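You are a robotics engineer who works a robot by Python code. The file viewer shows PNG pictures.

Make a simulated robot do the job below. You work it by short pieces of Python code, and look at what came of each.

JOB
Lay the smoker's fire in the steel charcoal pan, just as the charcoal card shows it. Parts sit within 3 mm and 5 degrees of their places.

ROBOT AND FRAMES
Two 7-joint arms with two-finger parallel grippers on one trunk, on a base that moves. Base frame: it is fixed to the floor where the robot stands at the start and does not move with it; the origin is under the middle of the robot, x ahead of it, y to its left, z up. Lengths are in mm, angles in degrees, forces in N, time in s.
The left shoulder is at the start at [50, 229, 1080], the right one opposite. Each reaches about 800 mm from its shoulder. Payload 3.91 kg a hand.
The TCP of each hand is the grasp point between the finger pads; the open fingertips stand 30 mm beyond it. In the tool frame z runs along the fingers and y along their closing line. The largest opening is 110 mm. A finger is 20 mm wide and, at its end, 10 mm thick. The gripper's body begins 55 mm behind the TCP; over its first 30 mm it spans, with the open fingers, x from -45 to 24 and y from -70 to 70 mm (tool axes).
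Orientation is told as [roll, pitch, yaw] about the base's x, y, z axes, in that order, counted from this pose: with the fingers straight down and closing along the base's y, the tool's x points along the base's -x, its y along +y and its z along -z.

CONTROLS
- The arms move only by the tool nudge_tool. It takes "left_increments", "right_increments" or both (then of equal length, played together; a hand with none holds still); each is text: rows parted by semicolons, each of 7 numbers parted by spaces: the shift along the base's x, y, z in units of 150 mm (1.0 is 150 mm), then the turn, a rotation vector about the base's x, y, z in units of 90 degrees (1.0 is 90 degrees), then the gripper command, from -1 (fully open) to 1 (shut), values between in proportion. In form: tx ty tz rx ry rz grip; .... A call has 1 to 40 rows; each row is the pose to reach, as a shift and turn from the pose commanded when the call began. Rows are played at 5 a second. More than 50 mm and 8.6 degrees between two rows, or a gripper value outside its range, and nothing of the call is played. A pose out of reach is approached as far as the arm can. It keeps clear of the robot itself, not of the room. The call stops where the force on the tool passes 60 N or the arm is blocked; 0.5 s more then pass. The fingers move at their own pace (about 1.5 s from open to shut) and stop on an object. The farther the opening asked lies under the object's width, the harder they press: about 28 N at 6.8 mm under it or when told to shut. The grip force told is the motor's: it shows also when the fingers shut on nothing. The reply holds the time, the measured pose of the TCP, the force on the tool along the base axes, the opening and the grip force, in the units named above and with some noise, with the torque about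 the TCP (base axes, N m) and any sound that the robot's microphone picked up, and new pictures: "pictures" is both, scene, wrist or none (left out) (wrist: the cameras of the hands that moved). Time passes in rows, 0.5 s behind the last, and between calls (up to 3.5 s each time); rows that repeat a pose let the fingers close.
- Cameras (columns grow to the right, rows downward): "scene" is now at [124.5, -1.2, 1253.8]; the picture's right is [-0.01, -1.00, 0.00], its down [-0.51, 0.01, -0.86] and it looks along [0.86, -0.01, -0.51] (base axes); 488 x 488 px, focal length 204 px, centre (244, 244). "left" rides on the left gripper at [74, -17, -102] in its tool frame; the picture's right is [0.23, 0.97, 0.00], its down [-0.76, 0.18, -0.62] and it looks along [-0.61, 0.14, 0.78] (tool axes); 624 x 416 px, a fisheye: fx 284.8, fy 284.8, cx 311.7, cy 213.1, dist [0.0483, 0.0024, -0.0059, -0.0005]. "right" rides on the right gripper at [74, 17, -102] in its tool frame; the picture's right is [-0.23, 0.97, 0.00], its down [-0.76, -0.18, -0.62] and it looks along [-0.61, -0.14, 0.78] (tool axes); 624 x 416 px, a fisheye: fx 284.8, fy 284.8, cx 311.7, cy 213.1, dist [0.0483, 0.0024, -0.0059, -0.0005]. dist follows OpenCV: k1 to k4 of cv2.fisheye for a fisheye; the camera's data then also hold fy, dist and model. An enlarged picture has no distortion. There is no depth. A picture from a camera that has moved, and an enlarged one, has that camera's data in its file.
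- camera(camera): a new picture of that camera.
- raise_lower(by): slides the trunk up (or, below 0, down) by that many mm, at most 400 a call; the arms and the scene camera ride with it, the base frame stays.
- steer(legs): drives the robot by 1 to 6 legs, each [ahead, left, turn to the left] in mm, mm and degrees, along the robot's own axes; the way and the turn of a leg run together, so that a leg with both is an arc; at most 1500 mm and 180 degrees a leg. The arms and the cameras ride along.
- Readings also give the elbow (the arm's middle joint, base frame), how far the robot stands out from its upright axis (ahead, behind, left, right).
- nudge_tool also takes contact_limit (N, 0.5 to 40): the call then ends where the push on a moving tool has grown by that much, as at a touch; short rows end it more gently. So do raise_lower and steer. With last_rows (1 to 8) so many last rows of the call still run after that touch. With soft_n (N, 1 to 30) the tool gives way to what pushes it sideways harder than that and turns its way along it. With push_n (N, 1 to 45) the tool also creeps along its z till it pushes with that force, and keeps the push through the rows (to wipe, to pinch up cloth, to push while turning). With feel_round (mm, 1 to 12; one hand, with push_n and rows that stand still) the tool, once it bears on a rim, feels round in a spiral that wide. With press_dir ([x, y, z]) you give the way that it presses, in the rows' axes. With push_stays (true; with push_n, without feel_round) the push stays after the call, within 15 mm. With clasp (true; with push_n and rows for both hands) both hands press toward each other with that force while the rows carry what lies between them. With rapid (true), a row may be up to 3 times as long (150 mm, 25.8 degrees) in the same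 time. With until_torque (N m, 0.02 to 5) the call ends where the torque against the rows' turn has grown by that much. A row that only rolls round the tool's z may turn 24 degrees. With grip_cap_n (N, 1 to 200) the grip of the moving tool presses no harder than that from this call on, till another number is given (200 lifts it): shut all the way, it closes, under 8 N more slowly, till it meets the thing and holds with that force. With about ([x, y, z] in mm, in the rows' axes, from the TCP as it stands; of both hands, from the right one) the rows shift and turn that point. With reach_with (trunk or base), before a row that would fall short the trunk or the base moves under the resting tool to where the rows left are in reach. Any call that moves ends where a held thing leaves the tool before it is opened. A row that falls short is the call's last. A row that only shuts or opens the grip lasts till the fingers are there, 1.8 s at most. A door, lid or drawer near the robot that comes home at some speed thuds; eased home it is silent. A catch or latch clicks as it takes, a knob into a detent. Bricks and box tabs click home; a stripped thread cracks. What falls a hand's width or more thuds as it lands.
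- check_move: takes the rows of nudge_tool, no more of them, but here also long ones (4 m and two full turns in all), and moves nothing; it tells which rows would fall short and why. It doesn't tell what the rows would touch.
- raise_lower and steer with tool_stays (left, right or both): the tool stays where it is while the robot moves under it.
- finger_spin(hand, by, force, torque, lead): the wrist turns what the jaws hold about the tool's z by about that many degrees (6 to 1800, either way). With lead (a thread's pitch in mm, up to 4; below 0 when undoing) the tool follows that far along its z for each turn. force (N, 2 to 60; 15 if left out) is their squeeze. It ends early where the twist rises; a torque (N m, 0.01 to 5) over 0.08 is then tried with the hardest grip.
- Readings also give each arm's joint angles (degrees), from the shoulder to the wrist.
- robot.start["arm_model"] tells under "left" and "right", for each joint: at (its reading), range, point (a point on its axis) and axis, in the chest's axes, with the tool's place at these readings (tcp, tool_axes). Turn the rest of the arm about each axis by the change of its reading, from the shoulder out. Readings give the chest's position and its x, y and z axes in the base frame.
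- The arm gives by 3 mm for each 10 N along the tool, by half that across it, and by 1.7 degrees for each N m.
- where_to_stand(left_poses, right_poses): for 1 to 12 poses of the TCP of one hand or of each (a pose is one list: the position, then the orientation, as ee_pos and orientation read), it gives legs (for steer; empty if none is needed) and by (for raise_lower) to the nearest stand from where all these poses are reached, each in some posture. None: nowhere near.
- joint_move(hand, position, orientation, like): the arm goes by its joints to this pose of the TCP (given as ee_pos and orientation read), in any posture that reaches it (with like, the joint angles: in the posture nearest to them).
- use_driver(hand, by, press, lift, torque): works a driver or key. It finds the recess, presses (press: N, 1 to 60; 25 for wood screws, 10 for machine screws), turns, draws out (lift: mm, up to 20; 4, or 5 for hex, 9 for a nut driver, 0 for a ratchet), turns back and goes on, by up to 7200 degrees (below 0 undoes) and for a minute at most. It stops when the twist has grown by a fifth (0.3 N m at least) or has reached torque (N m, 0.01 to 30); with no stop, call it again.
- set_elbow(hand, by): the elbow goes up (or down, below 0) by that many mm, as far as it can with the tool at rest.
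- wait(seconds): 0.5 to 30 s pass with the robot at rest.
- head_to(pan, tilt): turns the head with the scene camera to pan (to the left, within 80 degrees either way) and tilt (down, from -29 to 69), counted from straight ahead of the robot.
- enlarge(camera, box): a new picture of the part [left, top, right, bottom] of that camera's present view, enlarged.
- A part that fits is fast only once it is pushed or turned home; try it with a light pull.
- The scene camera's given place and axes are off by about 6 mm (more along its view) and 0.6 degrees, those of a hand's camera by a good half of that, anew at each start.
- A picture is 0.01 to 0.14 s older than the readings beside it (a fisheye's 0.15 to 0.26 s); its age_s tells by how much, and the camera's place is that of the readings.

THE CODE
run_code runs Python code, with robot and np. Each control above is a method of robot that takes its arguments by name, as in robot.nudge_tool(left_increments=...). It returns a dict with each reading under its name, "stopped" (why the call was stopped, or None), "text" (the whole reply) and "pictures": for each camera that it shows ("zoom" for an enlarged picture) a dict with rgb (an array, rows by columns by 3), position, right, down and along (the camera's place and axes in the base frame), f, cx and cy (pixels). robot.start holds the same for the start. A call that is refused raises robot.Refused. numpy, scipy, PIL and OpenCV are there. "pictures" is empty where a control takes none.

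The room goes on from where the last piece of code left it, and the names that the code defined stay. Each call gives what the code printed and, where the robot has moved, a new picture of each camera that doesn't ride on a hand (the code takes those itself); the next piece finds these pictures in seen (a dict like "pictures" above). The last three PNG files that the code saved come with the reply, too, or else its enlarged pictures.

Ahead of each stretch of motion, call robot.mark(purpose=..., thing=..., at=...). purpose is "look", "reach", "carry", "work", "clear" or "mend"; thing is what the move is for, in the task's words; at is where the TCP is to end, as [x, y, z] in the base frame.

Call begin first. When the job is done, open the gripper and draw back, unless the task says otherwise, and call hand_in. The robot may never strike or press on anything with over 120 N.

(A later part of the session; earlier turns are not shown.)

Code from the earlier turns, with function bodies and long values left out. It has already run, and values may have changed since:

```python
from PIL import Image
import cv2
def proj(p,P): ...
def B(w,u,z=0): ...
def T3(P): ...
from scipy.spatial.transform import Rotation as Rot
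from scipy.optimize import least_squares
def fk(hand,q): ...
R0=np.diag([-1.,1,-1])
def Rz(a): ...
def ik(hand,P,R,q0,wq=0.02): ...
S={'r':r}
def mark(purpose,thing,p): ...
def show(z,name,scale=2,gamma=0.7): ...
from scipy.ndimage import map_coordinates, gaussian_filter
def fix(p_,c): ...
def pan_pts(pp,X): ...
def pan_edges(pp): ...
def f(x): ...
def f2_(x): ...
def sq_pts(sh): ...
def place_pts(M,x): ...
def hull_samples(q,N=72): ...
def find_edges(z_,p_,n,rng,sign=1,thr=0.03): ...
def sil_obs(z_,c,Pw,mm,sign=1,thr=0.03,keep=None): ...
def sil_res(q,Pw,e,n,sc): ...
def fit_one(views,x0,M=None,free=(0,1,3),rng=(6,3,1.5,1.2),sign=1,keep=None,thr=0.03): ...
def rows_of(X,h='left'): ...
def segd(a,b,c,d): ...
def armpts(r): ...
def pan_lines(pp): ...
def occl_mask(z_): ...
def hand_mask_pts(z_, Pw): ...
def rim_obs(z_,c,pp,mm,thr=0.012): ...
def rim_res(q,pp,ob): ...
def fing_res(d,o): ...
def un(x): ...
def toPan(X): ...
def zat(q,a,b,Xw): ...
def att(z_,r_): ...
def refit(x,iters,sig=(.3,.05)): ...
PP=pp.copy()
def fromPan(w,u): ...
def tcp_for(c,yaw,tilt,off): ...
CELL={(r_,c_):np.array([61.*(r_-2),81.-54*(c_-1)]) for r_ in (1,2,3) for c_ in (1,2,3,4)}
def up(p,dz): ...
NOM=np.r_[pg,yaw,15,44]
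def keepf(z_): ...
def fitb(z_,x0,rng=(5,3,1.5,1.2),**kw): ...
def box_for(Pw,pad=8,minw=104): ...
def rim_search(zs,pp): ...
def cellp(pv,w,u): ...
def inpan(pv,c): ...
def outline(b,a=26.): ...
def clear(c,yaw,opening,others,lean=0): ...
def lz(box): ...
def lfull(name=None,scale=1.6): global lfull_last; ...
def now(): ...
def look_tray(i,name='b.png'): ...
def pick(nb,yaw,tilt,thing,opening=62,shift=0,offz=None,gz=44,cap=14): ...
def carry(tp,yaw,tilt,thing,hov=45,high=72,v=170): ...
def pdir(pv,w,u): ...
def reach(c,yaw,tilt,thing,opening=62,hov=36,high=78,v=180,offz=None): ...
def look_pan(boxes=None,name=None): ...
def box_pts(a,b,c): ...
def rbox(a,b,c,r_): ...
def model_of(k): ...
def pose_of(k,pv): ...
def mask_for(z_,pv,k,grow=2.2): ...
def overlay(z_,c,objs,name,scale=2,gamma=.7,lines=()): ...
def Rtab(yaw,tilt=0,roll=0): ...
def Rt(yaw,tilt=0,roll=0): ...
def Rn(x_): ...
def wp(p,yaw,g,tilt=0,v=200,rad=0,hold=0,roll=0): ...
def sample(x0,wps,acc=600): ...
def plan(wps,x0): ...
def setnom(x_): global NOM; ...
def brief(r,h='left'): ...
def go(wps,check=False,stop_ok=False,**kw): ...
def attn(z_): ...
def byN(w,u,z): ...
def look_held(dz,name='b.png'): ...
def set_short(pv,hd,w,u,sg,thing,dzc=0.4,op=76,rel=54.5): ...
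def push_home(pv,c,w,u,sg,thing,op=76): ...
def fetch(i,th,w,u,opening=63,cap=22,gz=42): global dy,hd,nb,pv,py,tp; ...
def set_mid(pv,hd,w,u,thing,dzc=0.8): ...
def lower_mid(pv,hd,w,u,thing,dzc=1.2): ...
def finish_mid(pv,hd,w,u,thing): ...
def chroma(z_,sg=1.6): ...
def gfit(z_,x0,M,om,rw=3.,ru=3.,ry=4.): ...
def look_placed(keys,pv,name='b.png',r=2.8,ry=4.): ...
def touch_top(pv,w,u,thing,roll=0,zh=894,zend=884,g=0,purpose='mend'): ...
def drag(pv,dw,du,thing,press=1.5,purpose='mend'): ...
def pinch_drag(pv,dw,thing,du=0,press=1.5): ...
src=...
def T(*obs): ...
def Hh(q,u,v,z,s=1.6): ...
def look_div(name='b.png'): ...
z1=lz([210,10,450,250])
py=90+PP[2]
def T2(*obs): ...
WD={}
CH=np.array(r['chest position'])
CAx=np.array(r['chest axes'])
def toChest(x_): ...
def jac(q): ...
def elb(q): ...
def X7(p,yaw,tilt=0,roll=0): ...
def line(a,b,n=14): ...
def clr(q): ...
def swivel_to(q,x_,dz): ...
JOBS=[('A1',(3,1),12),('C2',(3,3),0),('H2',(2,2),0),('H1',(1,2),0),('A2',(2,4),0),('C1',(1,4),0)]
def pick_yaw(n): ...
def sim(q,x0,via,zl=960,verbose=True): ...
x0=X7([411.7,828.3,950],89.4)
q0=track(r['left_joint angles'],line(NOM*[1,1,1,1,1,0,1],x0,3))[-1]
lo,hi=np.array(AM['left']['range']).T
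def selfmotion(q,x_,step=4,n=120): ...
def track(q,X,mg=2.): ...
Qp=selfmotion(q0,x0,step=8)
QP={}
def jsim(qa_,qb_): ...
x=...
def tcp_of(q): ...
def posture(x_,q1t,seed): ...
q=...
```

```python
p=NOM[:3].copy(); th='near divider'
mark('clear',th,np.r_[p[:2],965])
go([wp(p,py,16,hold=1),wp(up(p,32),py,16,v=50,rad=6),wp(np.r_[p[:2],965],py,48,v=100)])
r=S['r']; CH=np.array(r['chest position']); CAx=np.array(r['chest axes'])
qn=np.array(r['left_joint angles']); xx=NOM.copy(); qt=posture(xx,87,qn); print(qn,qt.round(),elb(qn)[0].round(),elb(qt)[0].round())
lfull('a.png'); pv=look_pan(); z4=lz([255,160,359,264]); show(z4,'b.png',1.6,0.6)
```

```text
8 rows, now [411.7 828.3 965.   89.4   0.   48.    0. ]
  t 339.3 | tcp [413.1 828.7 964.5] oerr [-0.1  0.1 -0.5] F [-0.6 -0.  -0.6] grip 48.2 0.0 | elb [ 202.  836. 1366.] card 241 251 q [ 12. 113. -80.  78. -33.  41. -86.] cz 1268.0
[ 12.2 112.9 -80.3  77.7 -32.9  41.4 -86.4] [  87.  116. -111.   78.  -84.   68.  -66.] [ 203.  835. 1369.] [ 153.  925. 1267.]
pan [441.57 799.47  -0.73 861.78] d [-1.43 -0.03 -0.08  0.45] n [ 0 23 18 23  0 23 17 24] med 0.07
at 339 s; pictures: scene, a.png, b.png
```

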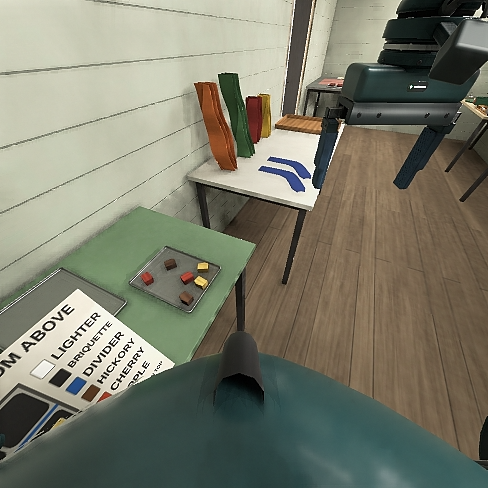

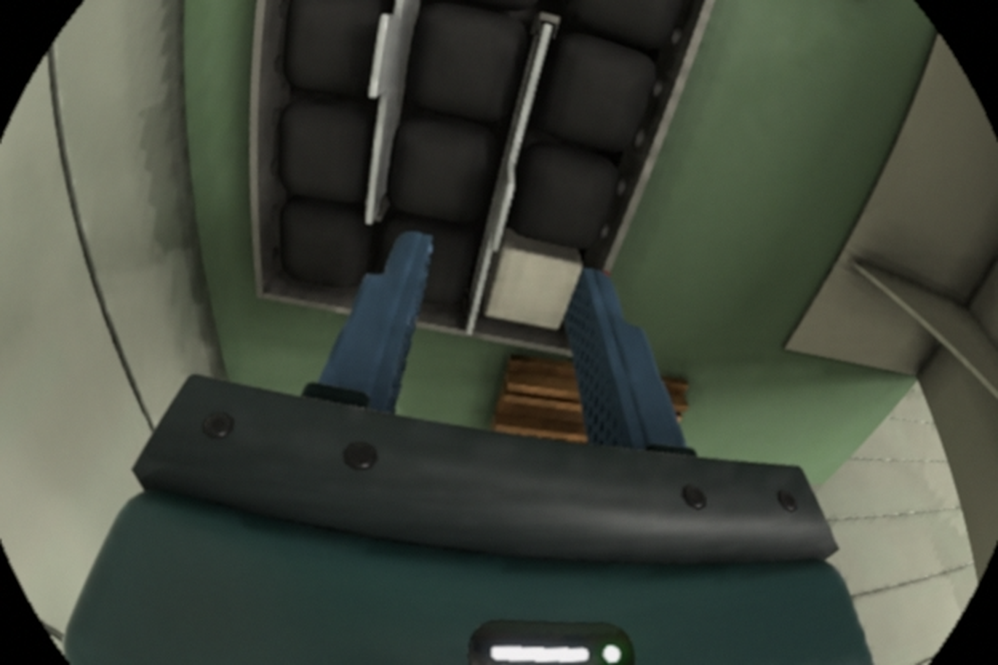

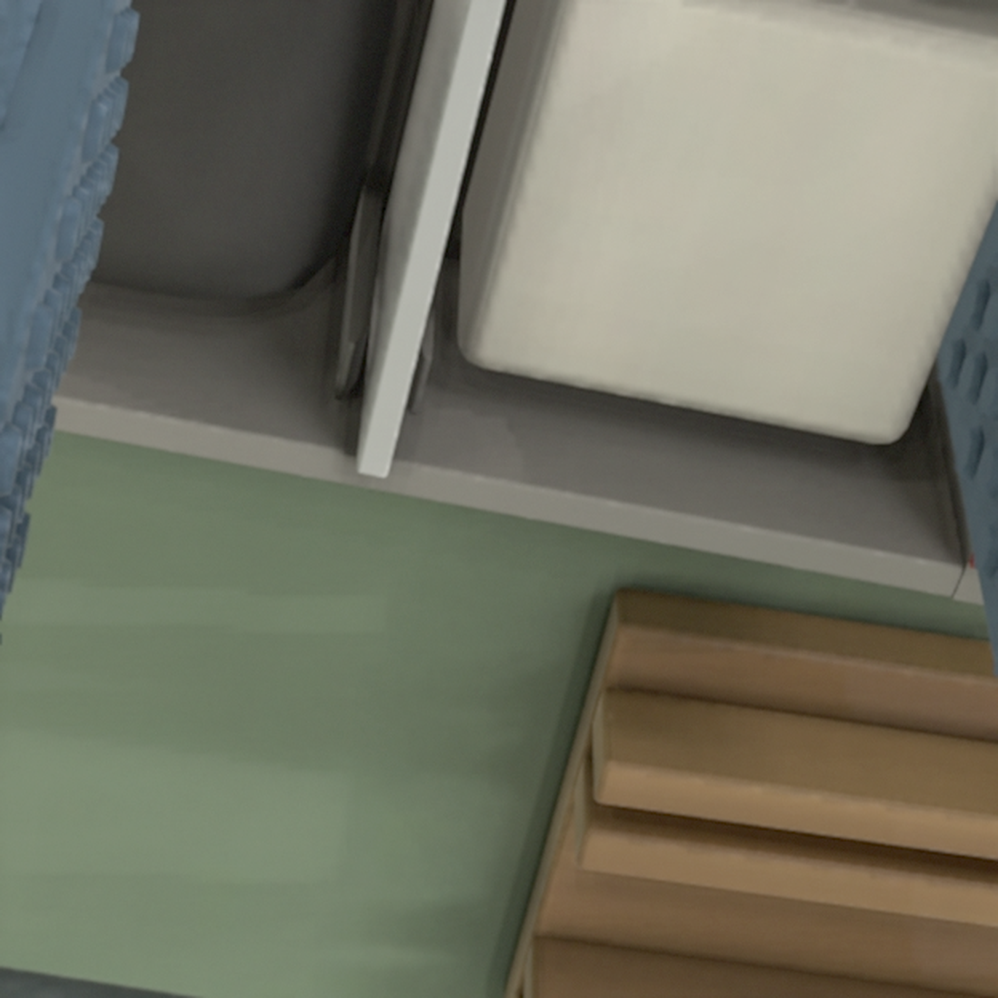

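```python
q4_=fix(z4,'left'); print('end',inpan(pv,Hh(q4_,373,475,865)))
th='apple chunk for R3C1'; mark('reach',th,NOM[:3])
r=robot.set_elbow(hand='left',by=-98); S['r']=r; brief(r); print(r['text'][:300])
```

```text
end [-30.95 109.17]
  t 341.6 | tcp [413.1 828.6 964.3] oerr [-0.1  0.2 -0.5] F [0.  0.5 0.1] grip 48.2 0.0 | elb [ 157.  926. 1275.] card 191 185 q [  83.  116. -109.   78.  -81.   66.  -67.] cz 1267.2
time_s: 341.6
left_ee_pos: [1503.4, 41.8, 964.3]
left_orientation: [0.2, 0.1, 39.9]
left_ft_force: [0.4, 0.3, 0.1]
left_torque: [0.0, 0.01, -0.02]
left_grip_width: 48.2
left_finger_force: 0.0
left_joint angles: [83.3, 115.9, -109.4, 77.8, -80.9, 66.0, -67.0]
left_elbow: [1408.9, 299.6, 1274.6]
right
at 342 s; pictures: scene
```

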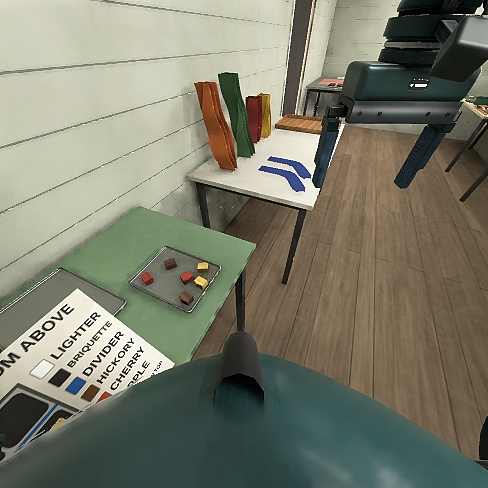

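```python
def jmove(x_,like,purpose,thing,at,minclear=108,dry=False):
    global CH,CAx
    r=S['r']; CH=np.array(r['chest position']); CAx=np.array(r['chest axes'])
    qa_=np.array(r['left_joint angles']); qb_=track(like,[x_]*2)[-1]; P=jsim(qa_,qb_)
    Q=np.linspace(qa_,qb_,25); cl=np.array([clr(a) for a in Q]).min(0)
    over=(P[:,0]>320)&(P[:,0]<570)&(P[:,1]>655)&(P[:,1]<940); d=P[-1]-P[0]; d/=np.linalg.norm(d); dev=np.linalg.norm(np.cross(P-P[0],d),axis=1).max()
    print('   lowest over pan',P[over,2].min().round(),'lowest',P[:,2].min().round(),'like',qb_.round())
    if dry: return
    assert cl.min()>minclear and P[over,2].min()>934 and P[:,2].min()>min(P[0,2],P[-1,2])-25 and dev<175
    R=Rz(-0.55)@Rn(x_); mark(purpose,thing,at)
    r=robot.joint_move(hand='left',position=[float(v) for v in B(*(x_[:3]+[0.6,-0.4,0]))],orientation=[float(v) for v in Rot.from_matrix(R@R0.T).as_euler('xyz',degrees=True)],like=[float(v) for v in qb_])
    S['r']=r; xn=np.array(x_,float); xn[5]=NOM[5]; assert not r['stopped'], r['stopped']
    setnom(xn); brief(r); return r
WOFF=31.0
def wood_hover(n,tl,hov=60):
    yw=pick_yaw(n); pg=tcp_for(WD[n][:3],yw,tl,[0,0,WOFF]); x_=X7(pg,yw,tl)
    qq=track(QP[n][1],[x_]*2)[-1]
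    for i in range(40):
        nn=np.linalg.svd(jac(qq)[2])[2][-1]; qq=track(qq+nn/nn[2]*np.clip(-137-qq[2],-3,3),[x_])[-1]
        if abs(qq[2]+137)<.3: break
    xh=x_.copy(); xh[2]+=hov; print(n,'clear at pick',np.round(clr(qq))); return pg,xh,track(qq,line(x_,xh,4))[-1]
def pan_hover(k,tl,q1t=86,z=962):
    tp=tcp_for([*fromPan(*CELL[k]),866.7],180,tl,[0,0,WOFF]); xp=X7([*tp[:2],z],180+PP[2],tl); qp=posture(xp,q1t,[60,100,-115,55,-50,50,10])
    qput=track(qp,line(xp,X7(tp,180,tl),5))[-1]; print('   hover',qp.round(),'put',qput.round(),np.round(clr(qput))); return tp,xp,qp
pg,xh,qh=wood_hover('A1',15); tp,xp,qp=pan_hover((3,1),15,78); jsim(qh,qp)
jmove(xh,qh,'reach',th,pg)
lfull('a.png'); z1=lz([262,75,366,179]); show(z1,'b.png',1.6,0.7)
```

```text
A1 clear at pick [173. 149. 249. 319.]
   hover [  78.  109. -114.   59.  -69.   47.    9.] put [  90.  101. -141.   51.  -52.   37.    1.] [174. 181. 302. 382.]
   joint path: dev 153.0 z [923. 917. 909. 902. 898. 900. 910. 930. 962.] lean 15.0 clear [174. 143. 198. 290.] mid [394. 421. 898.]
   joint path: dev 133.0 z [965. 943. 928. 919. 915. 915. 918. 921. 923.] lean 15.0 clear [178. 143. 180. 274.] mid [357. 433. 915.]
   lowest over pan 932.0 lowest 915.0 like [  98.   18. -136.   78.  -88.   43.   68.]
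Traceback (most recent call last):
  File "code161", line 26, in <module>
    jmove(xh,qh,'reach',th,pg)
    ~~~~~^^^^^^^^^^^^^^^^^^^^^
  File "code161", line 9, in jmove
    assert cl.min()>minclear and P[over,2].min()>934 and P[:,2].min()>min(P[0,2],P[-1,2])-25 and dev<175
           ^^^^^^^^^^^^^^^^^^^^^^^^^^^^^^^^^^^^^^^^^^^^^^^^^^^^^^^^^^^^^^^^^^^^^^^^^^^^^^^^^^^^^^^^^^^^^
AssertionError
at 342 s; pictures: none, as the robot has not moved
```

```python
DONEW=[]
def floor_gap(P,below):
    g=1e3
    for p_ in np.concatenate([np.linspace(P[i],P[i+1],4) for i in range(len(P)-1)]):
        c=inpan(PP,p_); h=845 if p_[1]<380 else 834
        if abs(c[0])<94+50 and abs(c[1])<114+50: h=866
        for k in DONEW:
            if np.linalg.norm(c-CELL[k])<70: h=max(h,879)
        for t in ((30.5,-28),(-30.5,28)):
            if np.linalg.norm(c-t)<65: h=886
        g=min(g,p_[2]-below-h)
    return g
def jmove(x_,like,purpose,thing,at,minclear=108,dry=False):
    global CH,CAx
    r=S['r']; CH=np.array(r['chest position']); CAx=np.array(r['chest axes'])
    qa_=np.array(r['left_joint angles']); qb_=track(like,[x_]*2)[-1]; P=jsim(qa_,qb_)
    Q=np.linspace(qa_,qb_,25); cl=np.array([clr(a) for a in Q]).min(0)
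    d=P[-1]-P[0]; d/=np.linalg.norm(d); dev=np.linalg.norm(np.cross(P-P[0],d),axis=1).max(); gap=floor_gap(P,45 if purpose=='carry' else 34)
    print('   gap below',round(gap),'lowest',P[:,2].min().round(),'like',qb_.round())
    if dry: return
    assert cl.min()>minclear and gap>14 and P[:,2].min()>min(P[0,2],P[-1,2])-30 and dev<175
    R=Rz(-0.55)@Rn(x_); mark(purpose,thing,at)
    r=robot.joint_move(hand='left',position=[float(v) for v in B(*(x_[:3]+[0.6,-0.4,0]))],orientation=[float(v) for v in Rot.from_matrix(R@R0.T).as_euler('xyz',degrees=True)],like=[float(v) for v in qb_])
    S['r']=r; xn=np.array(x_,float); xn[5]=NOM[5]; assert not r['stopped'], r['stopped']
    setnom(xn); brief(r); return r
jmove(xh,qh,'reach',th,pg)
lfull('a.png'); z1=lz([262,75,366,179]); show(z1,'b.png',1.6,0.7)
```

```text
joint path: dev 133.0 z [965. 943. 928. 919. 915. 915. 918. 921. 923.] lean 15.0 clear [178. 143. 180. 274.] mid [357. 433. 915.]
   gap below 25 lowest 915.0 like [  98.   18. -136.   78.  -88.   43.   68.]
  t 345.4 | tcp [ 86.2 196.1 923.4] oerr [ 0.1  0.  -0.7] F [-0.1 -0.2  0.2] grip 48.2 0.0 | elb [ 154.  463. 1292.] card 208 176 q [  97.   19. -133.   79.  -90.   44.   68.] cz 1267.8
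at 345 s; pictures: scene, a.png, b.png
```

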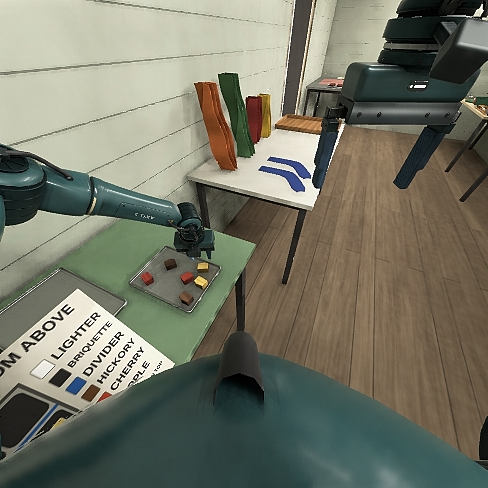

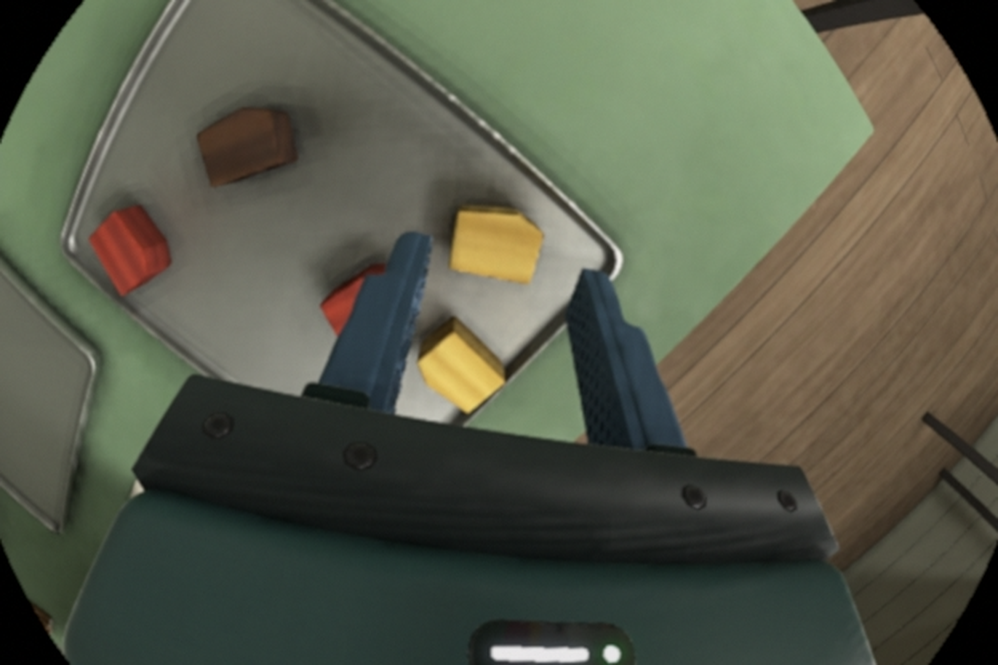

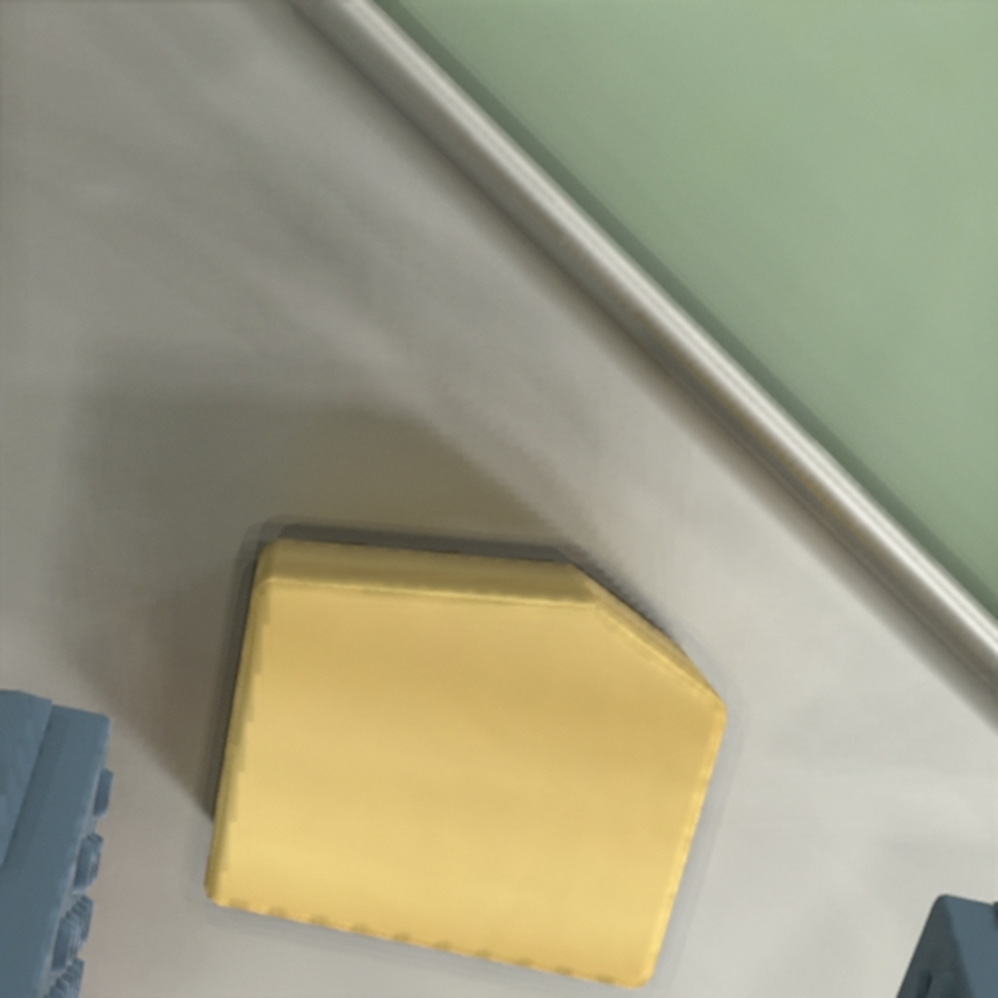

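```python
q1_=fix(z1,'left')
uv=[(262,578),(205,900),(648,990),(729,706),(598,599)]
P=np.array([Hh(q1_,u,v,844.5)[:2] for u,v in uv]); d=P[2]-P[1]; a=np.degrees(np.arctan2(d[1],d[0])); c=(P[0]+P[2])/2
print(c,a,((P-c)@Rz(a)[:2,:2]).round(1).tolist(), WD['A1'])
Pb=np.array([Hh(q1_,u,v,822.5)[:2] for u,v in [(268,538),(570,563)]]); print(((Pb-c)@Rz(a)[:2,:2]).round(1).tolist())
WV=[lz([260,100,364,204]),lz([103,40,207,144]),lz([30,104,134,208]),lz([236,176,340,280])]
Image.fromarray(np.vstack([np.hstack([WV[0]['rgb'],WV[1]['rgb']]),np.hstack([WV[2]['rgb'],WV[3]['rgb']])])).save('b.png')
```

```text
[ 89.03 190.5 ] -149.66327296833813 [[-18.6, 12.8], [-18.4, -12.8], [18.6, -12.8], [19.1, 11.0], [7.0, 16.8]] [  90.39  189.36  833.5  -149.85]
[[-18.7, 13.1], [6.9, 16.6]]
at 345 s; pictures: b.png
```

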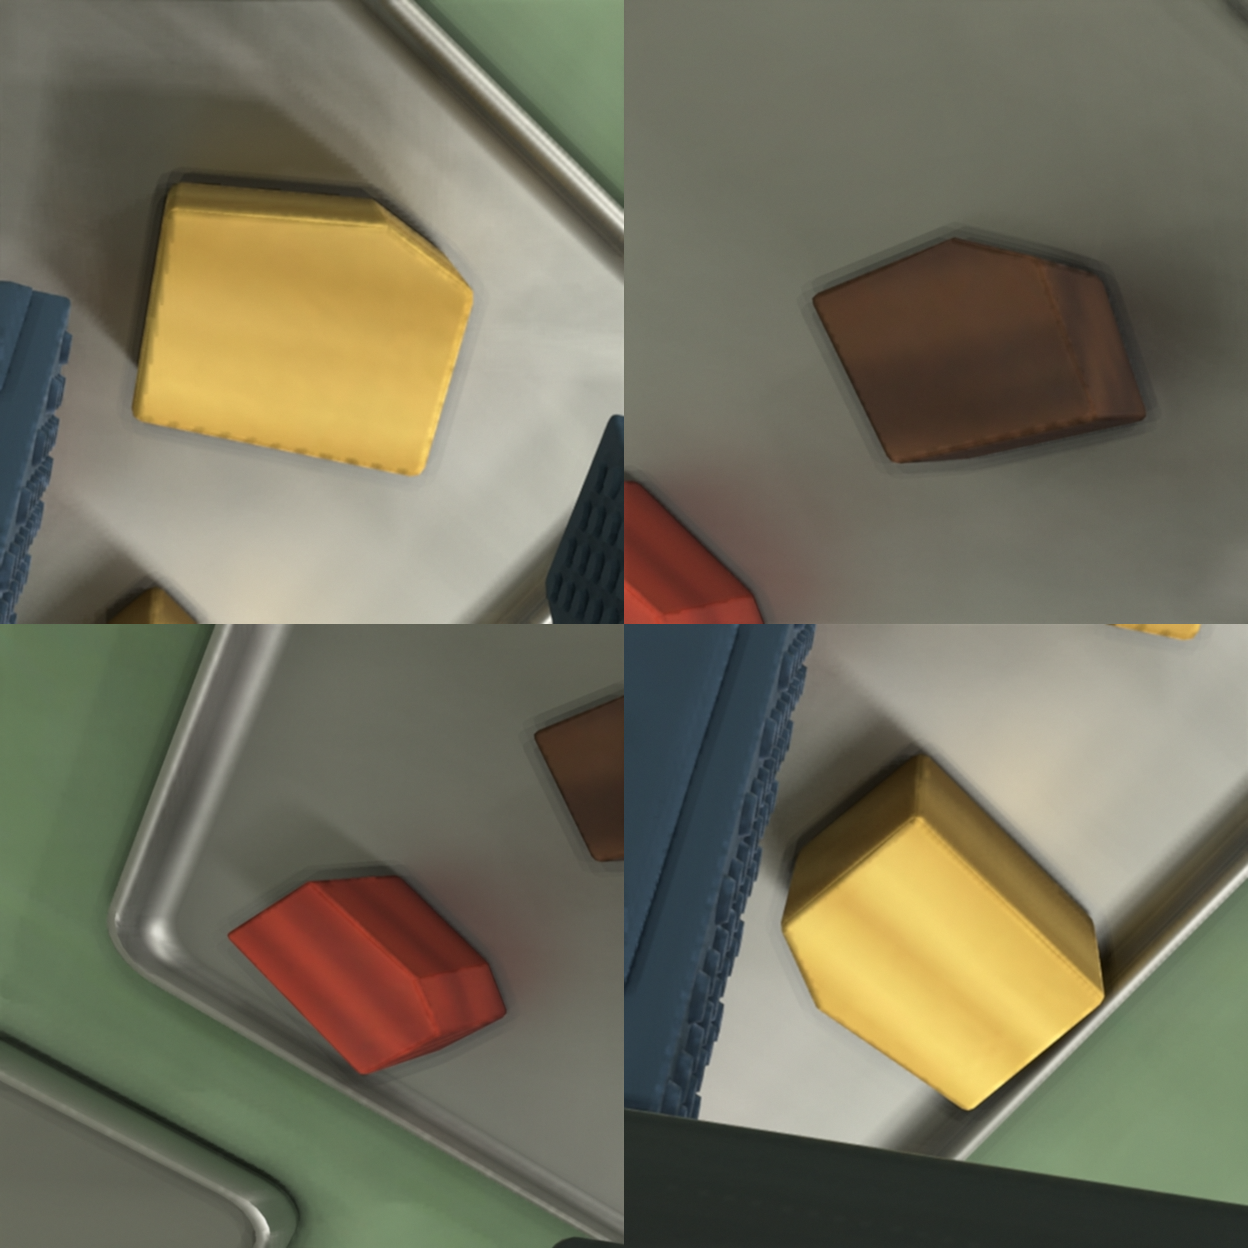

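```python
POLY=np.array([[-18.3,12.8],[-18.3,-12.8],[18.4,-12.8],[18.9,10.8],[7,16.6]])-[0.2,0.8]
MW=np.array([[x,y,z] for x,y in POLY for z in (-11,11)])
def wfit(z_,x0,free=(0,1,3),rng=(4,2,1.2,0.8),c='left',pri=0.02):
    q=fix(z_,c); im=z_['rgb'].astype(float); E=gaussian_filter(im[...,0]-im[...,2],1.0); x=np.array(x0,float); free=list(free); x00=x.copy()
    sc=q['f']/((B(*x[:3])-q['position'])@q['along']); c0=proj(q,B(*x[:3]))[0]; ref=np.median(E[int(c0[1])-15:int(c0[1])+15,int(c0[0])-15:int(c0[0])+15])
    for mm in rng:
        p_,n=hull_samples(proj(q,place_pts(MW,x)),110); t=np.arange(-mm*sc,mm*sc+.1,.5); Q=p_[:,None]+t[None,:,None]*n[:,None]-.5
        pr=map_coordinates(E,[Q[...,1],Q[...,0]],order=1,mode='nearest'); g=-np.gradient(pr,axis=1); i=g.argmax(1); e=p_+t[i,None]*n
        a=map_coordinates(E,[(e-4*n)[:,1]-.5,(e-4*n)[:,0]-.5],order=1,mode='nearest'); b=map_coordinates(E,[(e+5*n)[:,1]-.5,(e+5*n)[:,0]-.5],order=1,mode='nearest')
        ok=(i>0)&(i<len(t)-1)&(a-b>0.22*ref)&(b<0.45*a)&(e.min(1)>3)&(e.max(1)<im.shape[0]-3)
        def f_(y):
            xx=x.copy(); xx[free]=y; return np.r_[sil_res(q,place_pts(MW,xx),e[ok],n[ok],sc),(y-x00[free])*pri]
        s_=least_squares(f_,x[free],loss='cauchy',f_scale=max(.3,mm/4)); x[free]=s_.x
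    return x,int(ok.sum()),float(np.median(abs(s_.fun)).round(2))
def wover(z_,x,name=None,scale=1.2):
    q=fix(z_,'left'); im=cv2.resize(np.clip(255*(z_['rgb']/255.)**.65,0,255).astype(np.uint8),None,fx=scale,fy=scale,interpolation=cv2.INTER_CUBIC); uv=proj(q,place_pts(MW,x))*scale
    for a in uv: cv2.circle(im,(int(a[0]),int(a[1])),3,(0,255,255),-1)
    if name: Image.fromarray(im).save(name)
    return im
ims=[]
for z_,n in zip(WV,['A1','H1','C1','A2']):
    x0=WD[n].copy(); x0[:2]+=Rz(x0[3])[:2,:2]@[.2,.8]; o=wfit(z_,x0); o2=wfit(z_,o[0],free=(0,1,2,3),rng=(1.5,1)); print(n,o,'d',o[0]-x0,'| z free',o2[0],o2[2]); ims.append(wover(z_,o[0],scale=1)); WD[n]=o[0]
for n in ('C2','H2'): WD[n][:2]+=Rz(WD[n][3])[:2,:2]@[.2,.8]
Image.fromarray(np.vstack([np.hstack(ims[:2]),np.hstack(ims[2:])])).save('b.png')
```

```text
A1 (array([  89.12,  189.67,  833.5 , -151.34]), 93, 0.2) d [-1.49  1.11  0.   -1.49] | z free [  89.65  189.54  835.65 -150.22] 0.13
H1 (array([ 207.17,  229.55,  833.5 , -125.19]), 86, 0.14) d [-1.14  2.91  0.   -0.72] | z free [ 206.41  229.02  835.22 -126.07] 0.11
C1 (array([236.52, 315.55, 833.5 , 160.19]), 110, 0.1) d [-2.03  4.9   0.   -1.64] | z free [236.92 316.06 832.77 160.66] 0.09
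A2 (array([ 59.95, 247.7 , 833.5 ,  -5.69]), 91, 0.13) d [-1.58  1.29  0.   -0.06] | z free [ 60.47 247.06 834.86  -6.17] 0.14
at 345 s; pictures: b.png
```

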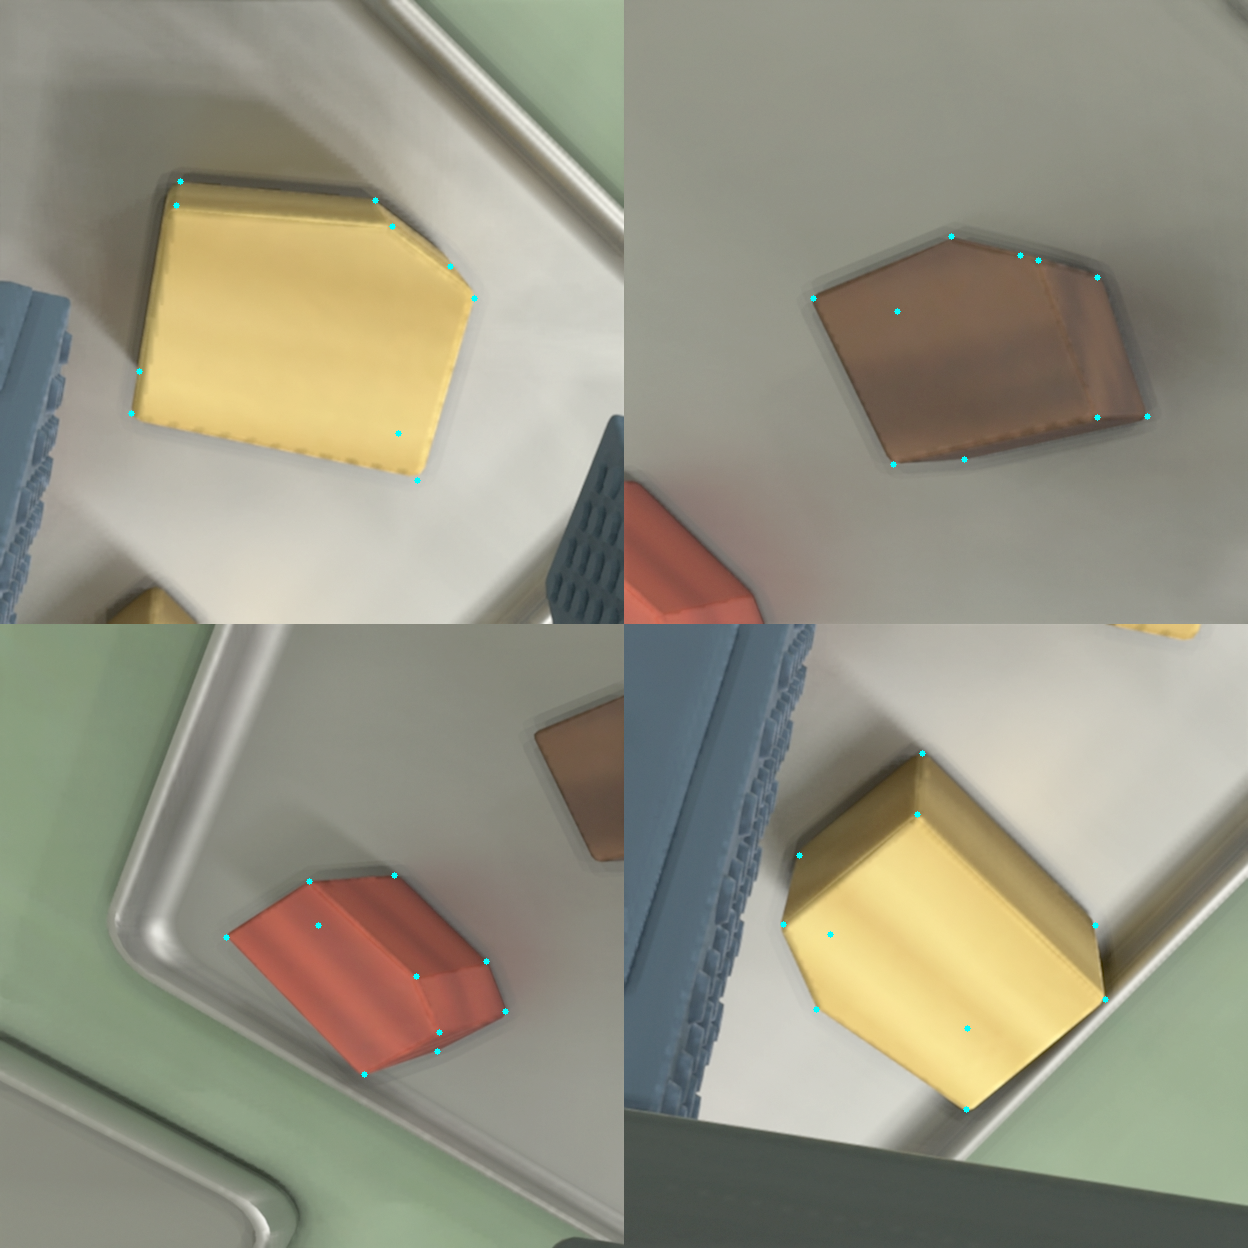

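```python
def wood_pick(n,tl,thing,lift=75):
    yw=pick_yaw(n); pg=tcp_for(WD[n][:3],yw,tl,[0,0,WOFF]); mark('reach',thing,pg); dz=NOM[2]-pg[2]
    go([wp(up(pg,dz-10),yw,48,tl,v=25,rad=5),wp(pg,yw,48,tl,v=25,hold=1),wp(pg,yw,29,tl,hold=1)],contact_limit=5,grip_cap_n=14)
    assert 33<S['r']['left_grip_width']<39, S['r']['left_grip_width']
    mark('carry',thing,up(pg,lift))
    go([wp(up(pg,lift),yw,29,tl,v=100)])
    return pg
def wood_held(n,name='b.png',yaw0=None):
    z_=lz([262,118,366,222]); c=NOM[:3]+Rt(NOM[3],NOM[4])@[0,0,WOFF]; a0=WD[n][3]-pick_yaw(n)
    x0=np.r_[c,NOM[3]+a0]; o=wfit(z_,x0,rng=(3,1.5,1,.8)); o2=wfit(z_,o[0],free=(0,1,2,3),rng=(1.5,1),pri=0.15); wover(z_,o2[0],name,1.3)
    x=0.5*(o[0]+o2[0]); print('held off',o[0]-x0,o[1:],'| z free',o2[0]-x0,o2[1:]); return x[:3]-NOM[:3],x[3]-NOM[3]-round((x[3]-NOM[3]-90)/180)*180-90
WD['A1']=np.array([89.4,189.6,833.5,-150.1])
pg=wood_pick('A1',15,th,lift=85)
hd,dy=wood_held('A1'); print(hd,dy); lfull('a.png')
tp,xp,qp=pan_hover((3,1),15,80,z=975); jmove(xp,qp,'carry',th,tp,dry=True)
```

```text
16 rows, now [ 85.4 196.6 863.4 119.9  15.   29.    0. ]
  t 349.4 | tcp [ 85.8 197.2 862.5] oerr [ 0.1  0.  -0.4] F [-0.8 -0.5  0.2] grip 36.9 14.0 | elb [ 150.  467. 1223.] card 143 122 q [  83.   20. -124.   71. -102.   46.   67.] cz 1269.9
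6 rows, now [ 85.4 196.6 948.4 119.9  15.   29.    0. ]
  t 351.1 | tcp [ 85.8 196.8 948.6] oerr [ 0.1  0.  -0.4] F [-0.4 -0.2 -0.6] grip 36.9 13.7 | elb [ 173.  479. 1276.] card 194 169 q [  94.   24. -122.   82.  -97.   54.   67.] cz 1266.4
held off [-0.1  -0.56  0.   -2.05] (83, 0.16) | z free [ 0.14 -0.58  0.55 -0.63] (87, 0.13)
[  4.02  -7.52 -29.67] -1.340169139808836
   hover [  80.  111. -111.   61.  -73.   51.   10.] put [  93.  102. -142.   51.  -56.   39.    3.] [171. 177. 302. 382.]
   joint path: dev 155.0 z [948. 941. 934. 928. 925. 926. 934. 950. 975.] lean 15.0 clear [175. 147. 202. 286.] mid [405. 431. 925.]
   gap below 13 lowest 925.0 like [  80.  111. -111.   60.  -73.   51.   10.]
at 351 s; pictures: scene, b.png, a.png
```

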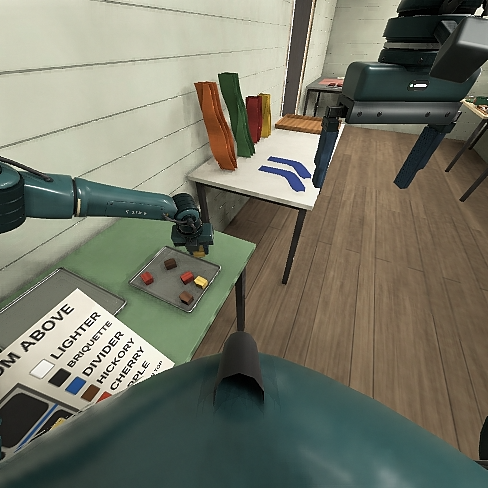

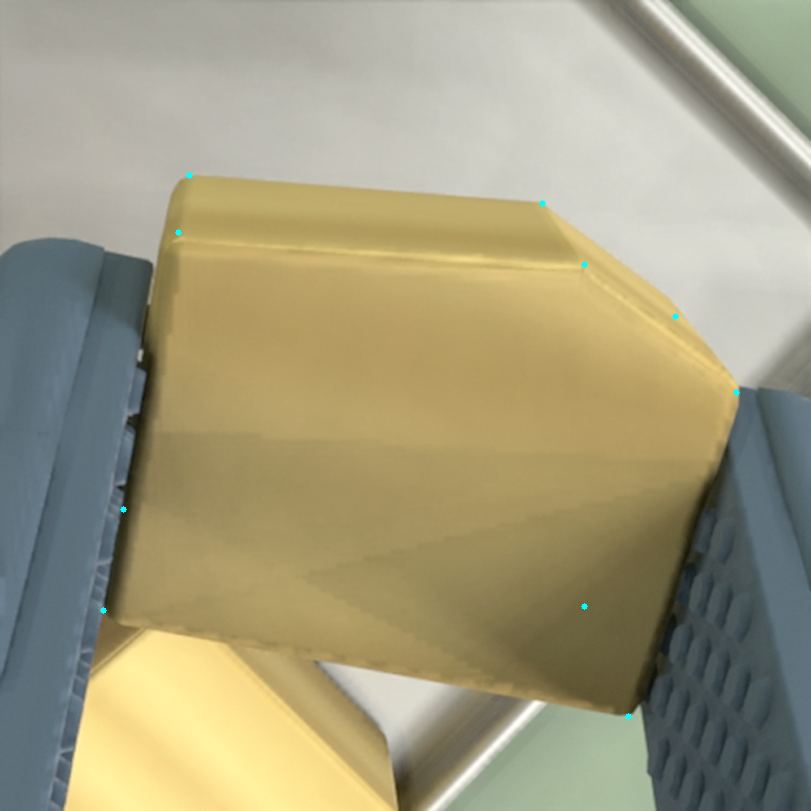

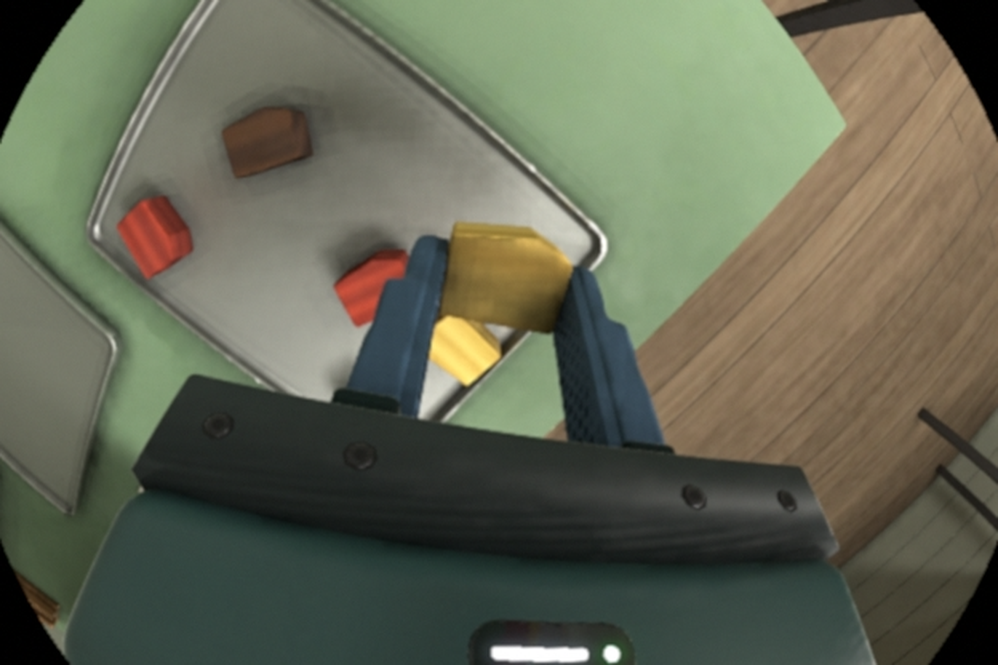

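```python
tp,xp,qp=pan_hover((3,1),15,82,z=982); jmove(xp,qp,'carry',th,tp)
go([wp(up(tp,22),NOM[3],29,15,v=70)])
lfull('a.png'); pv=look_pan(); hd,dy=wood_held('A1'); print(hd,dy,inpan(pv,NOM[:3]+hd))
```

```text
hover [  82.  112. -110.   61.  -76.   53.   11.] put [  96.  103. -142.   51.  -59.   40.    4.] [167. 172. 302. 382.]
   joint path: dev 159.0 z [948. 944. 940. 936. 935. 937. 945. 960. 982.] lean 15.0 clear [176. 149. 204. 287.] mid [410. 430. 935.]
   gap below 23 lowest 935.0 like [  82.  112. -110.   61.  -76.   53.   11.]
  t 354.6 | tcp [497.  878.9 983. ] oerr [ 0.2 -0.  -0.7] F [-0.5 -0.1 -0.1] grip 36.9 13.8 | elb [ 173.  905. 1281.] card 196 199 q [  78.  112. -109.   61.  -73.   51.   10.] cz 1269.0
5 rows, now [496.9 879.8 918.6 179.4  15.   29.    0. ]
  t 356.0 | tcp [496.4 878.9 917.2] oerr [ 0.2 -0.  -0.7] F [-0.5 -0.1  1. ] grip 36.9 13.4 | elb [ 193.  883. 1262.] card 181 185 q [  84.  105. -130.   55.  -60.   41.    4.] cz 1269.0
pan [443.47 798.92  -0.68 862.55] d [ 0.47 -0.58 -0.03  1.23] n [ 0 28  4  0 13 29  3  0] med 0.17
held off [0.45 0.05 0.   0.66] (101, 0.22) | z free [1.02 0.34 2.44 1.42] (109, 0.18)
[  8.76   0.1  -28.73] 1.04027476749053 [61.21 81.72]
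at 356 s; pictures: scene, a.png, b.png
```

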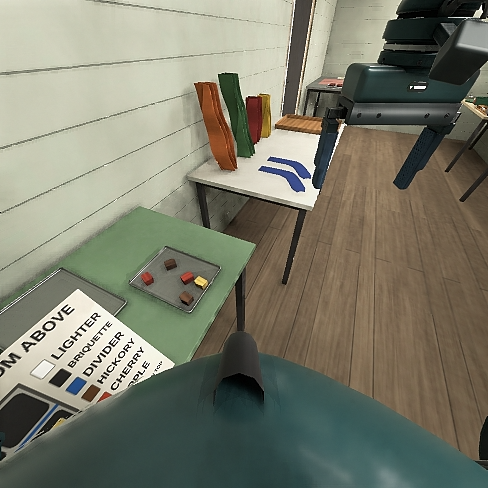

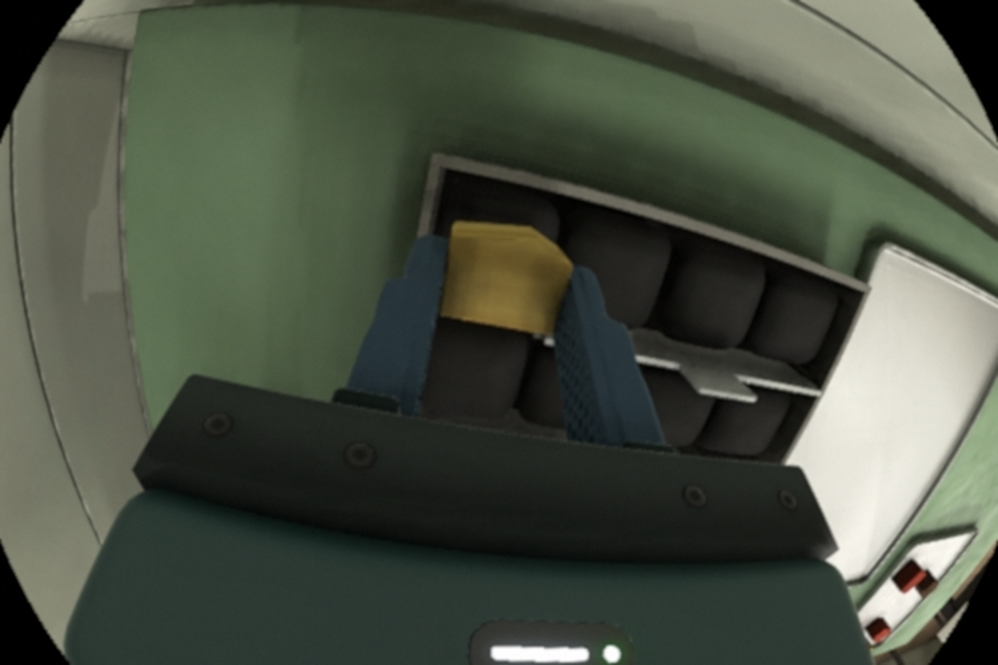

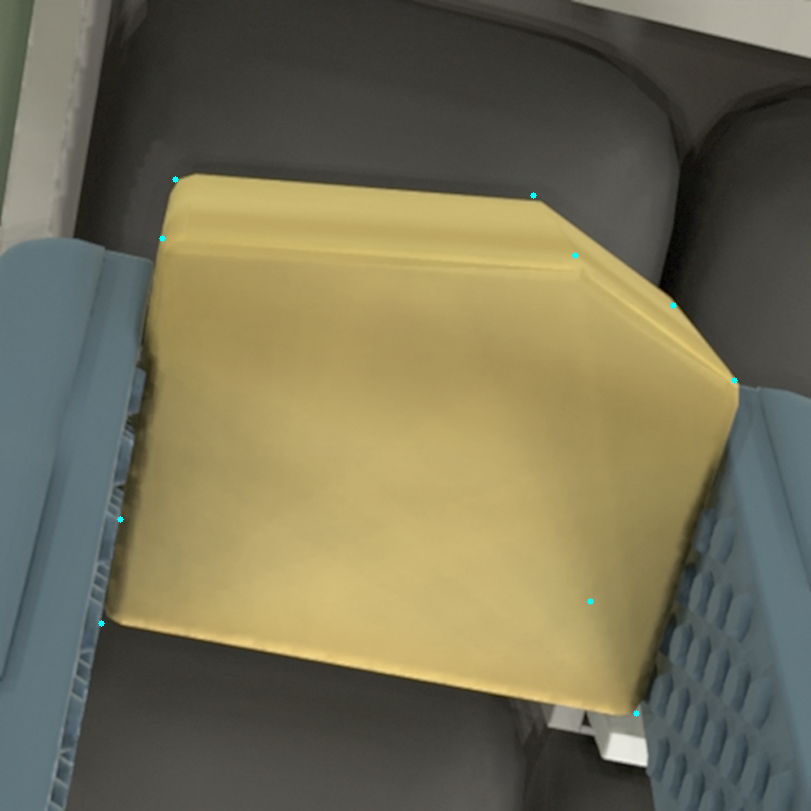

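```python
def wood_lower(pv,hd,dy,k,thing,tgt=None):
    tl=NOM[4]; yw=180+pv[2]-dy; c=CELL[k] if tgt is None else tgt
    tp=np.r_[cellp(pv,*c),866.7+pv[5]-PP[5]]-hd; mark('carry',thing,tp)
    go([wp(up(tp,10),yw,29,tl,v=22,rad=3),wp(up(tp,-4),yw,29,tl,v=10)],contact_limit=2.5,stop_ok=True)
    p2=look_pan(); print('chunk',inpan(p2,NOM[:3]+hd)-CELL[k],'centre z',round(NOM[2]+hd[2]-p2[5]+PP[5],1)); return p2
pv=wood_lower(pv,np.array([8.5,0.1,-29.5]),0.8,(3,1),th); lfull('a.png')
```

```text
10 rows, now [496.9 879.1 897.  178.5  15.   29.    0. ]
  t 358.7 | tcp [496.8 879.6 897. ] oerr [ 0.1 -0.1 -0.1] F [-0.  -0.4 -0.4] grip 36.9 13.2 | elb [ 203.  866. 1255.] card 176 183 q [  90.  101. -142.   51.  -51.   37.   -1.] cz 1268.9
   {'stopped in row 10 (left hand)': "the force on the tool changed by as much as was asked; the commanded pose now lies on the row's line, as far along as the tool got"}
pan [442.18 798.14  -1.11 865.32] d [-0.82 -1.36 -0.46  4.  ] n [ 0  9  3  0 13 26  2  0] med 0.06
chunk [0.66 1.26] centre z 863.5
at 359 s; pictures: scene, a.png
```

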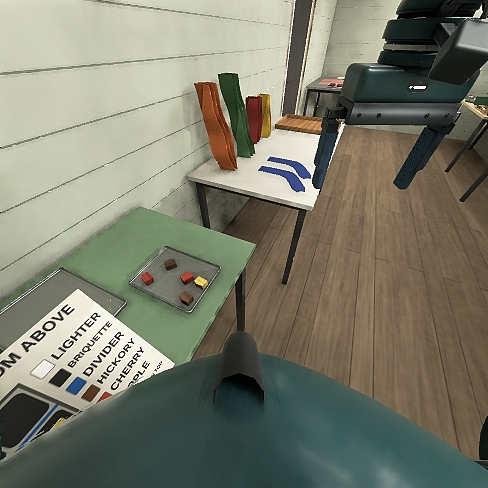

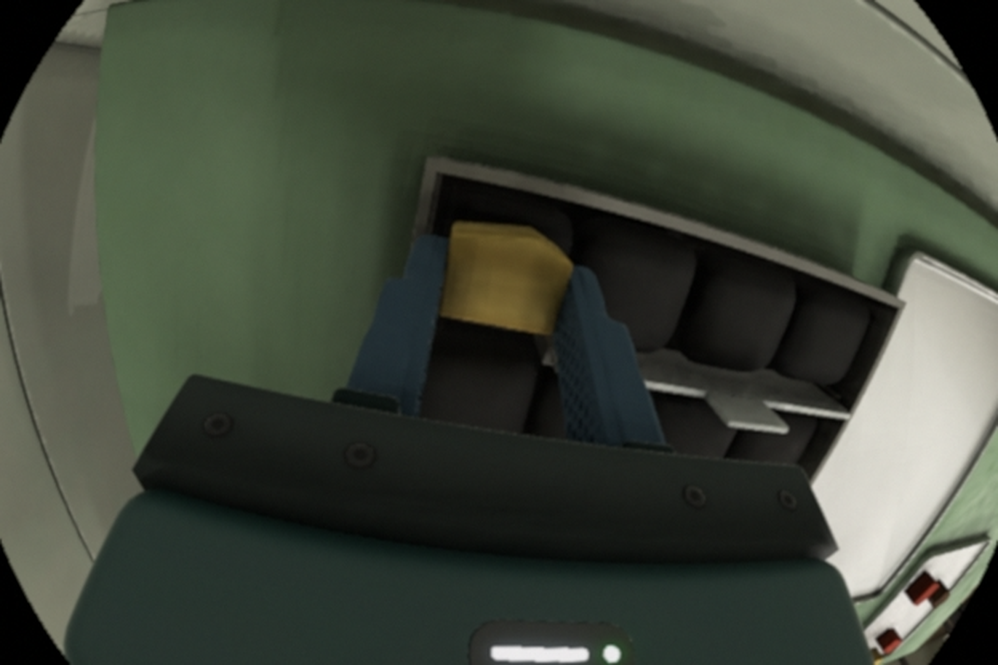

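```python
def look_pan_z(zr,name=None):
    lfull(); P0=PP.copy(); P0[5]=zr; Pw=np.concatenate(pan_lines(P0)[4:]); q=fix(lfull_last,'left'); uv=proj(q,Pw)
    ok=(uv[:,0]>25)&(uv[:,0]<600)&(uv[:,1]>8)&~hand_mask_pts(lfull_last,Pw); uv=uv[ok]; zs=[]
    while len(uv)>3 and len(zs)<6:
        cs=np.clip(uv,[75,75],[549,341]); ins=(abs(uv[None]-cs[:,None]).max(2)<68); i=ins.sum(1).argmax()
        if ins[i].sum()<3: break
        zs.append(lz([cs[i,0]-75,cs[i,1]-75,cs[i,0]+75,cs[i,1]+75])); uv=uv[~ins[i]]
    pp=rim_search0(zs,P0); free=[0,1,2,5]
    for mm in (1.5,1.1):
        ob=[(fix(z_,'left'),rim_obs(z_,'left',pp,mm)) for z_ in zs]
        def g_(y):
            p_=pp.copy(); p_[free]=y; return np.concatenate([rim_res(q,p_,o) for q,o in ob if len(o)]+[(y-P0[free])*[.1,.1,1,.8]])
        s_=least_squares(g_,pp[free],loss='soft_l1',f_scale=0.35); pp[free]=s_.x
    cnt=np.bincount(np.concatenate([o[:,0] for q,o in ob if len(o)]).astype(int),minlength=8)
    print('pan',pp[[0,1,2,5]],'n',cnt,'med',np.median(abs(s_.fun)).round(2))
    if name: overlay(zs[0],'left',[],name,1.4,lines=pan_lines(pp))
    return pp
exec(src.replace('def rim_search','def rim_search0').replace('np.arange(-4,4.1,.8)','(-.8,0,.8)'))
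pv=look_pan_z(862.0,'b.png'); print(inpan(pv,NOM[:3]+[8.5,0.1,0])-CELL[3,1])
```

```text
pan [442.28 798.49  -1.21 862.84] n [ 0 24  3  0 13 27  2  0] med 0.26
[0.43 1.02]
at 359 s; pictures: b.png
```

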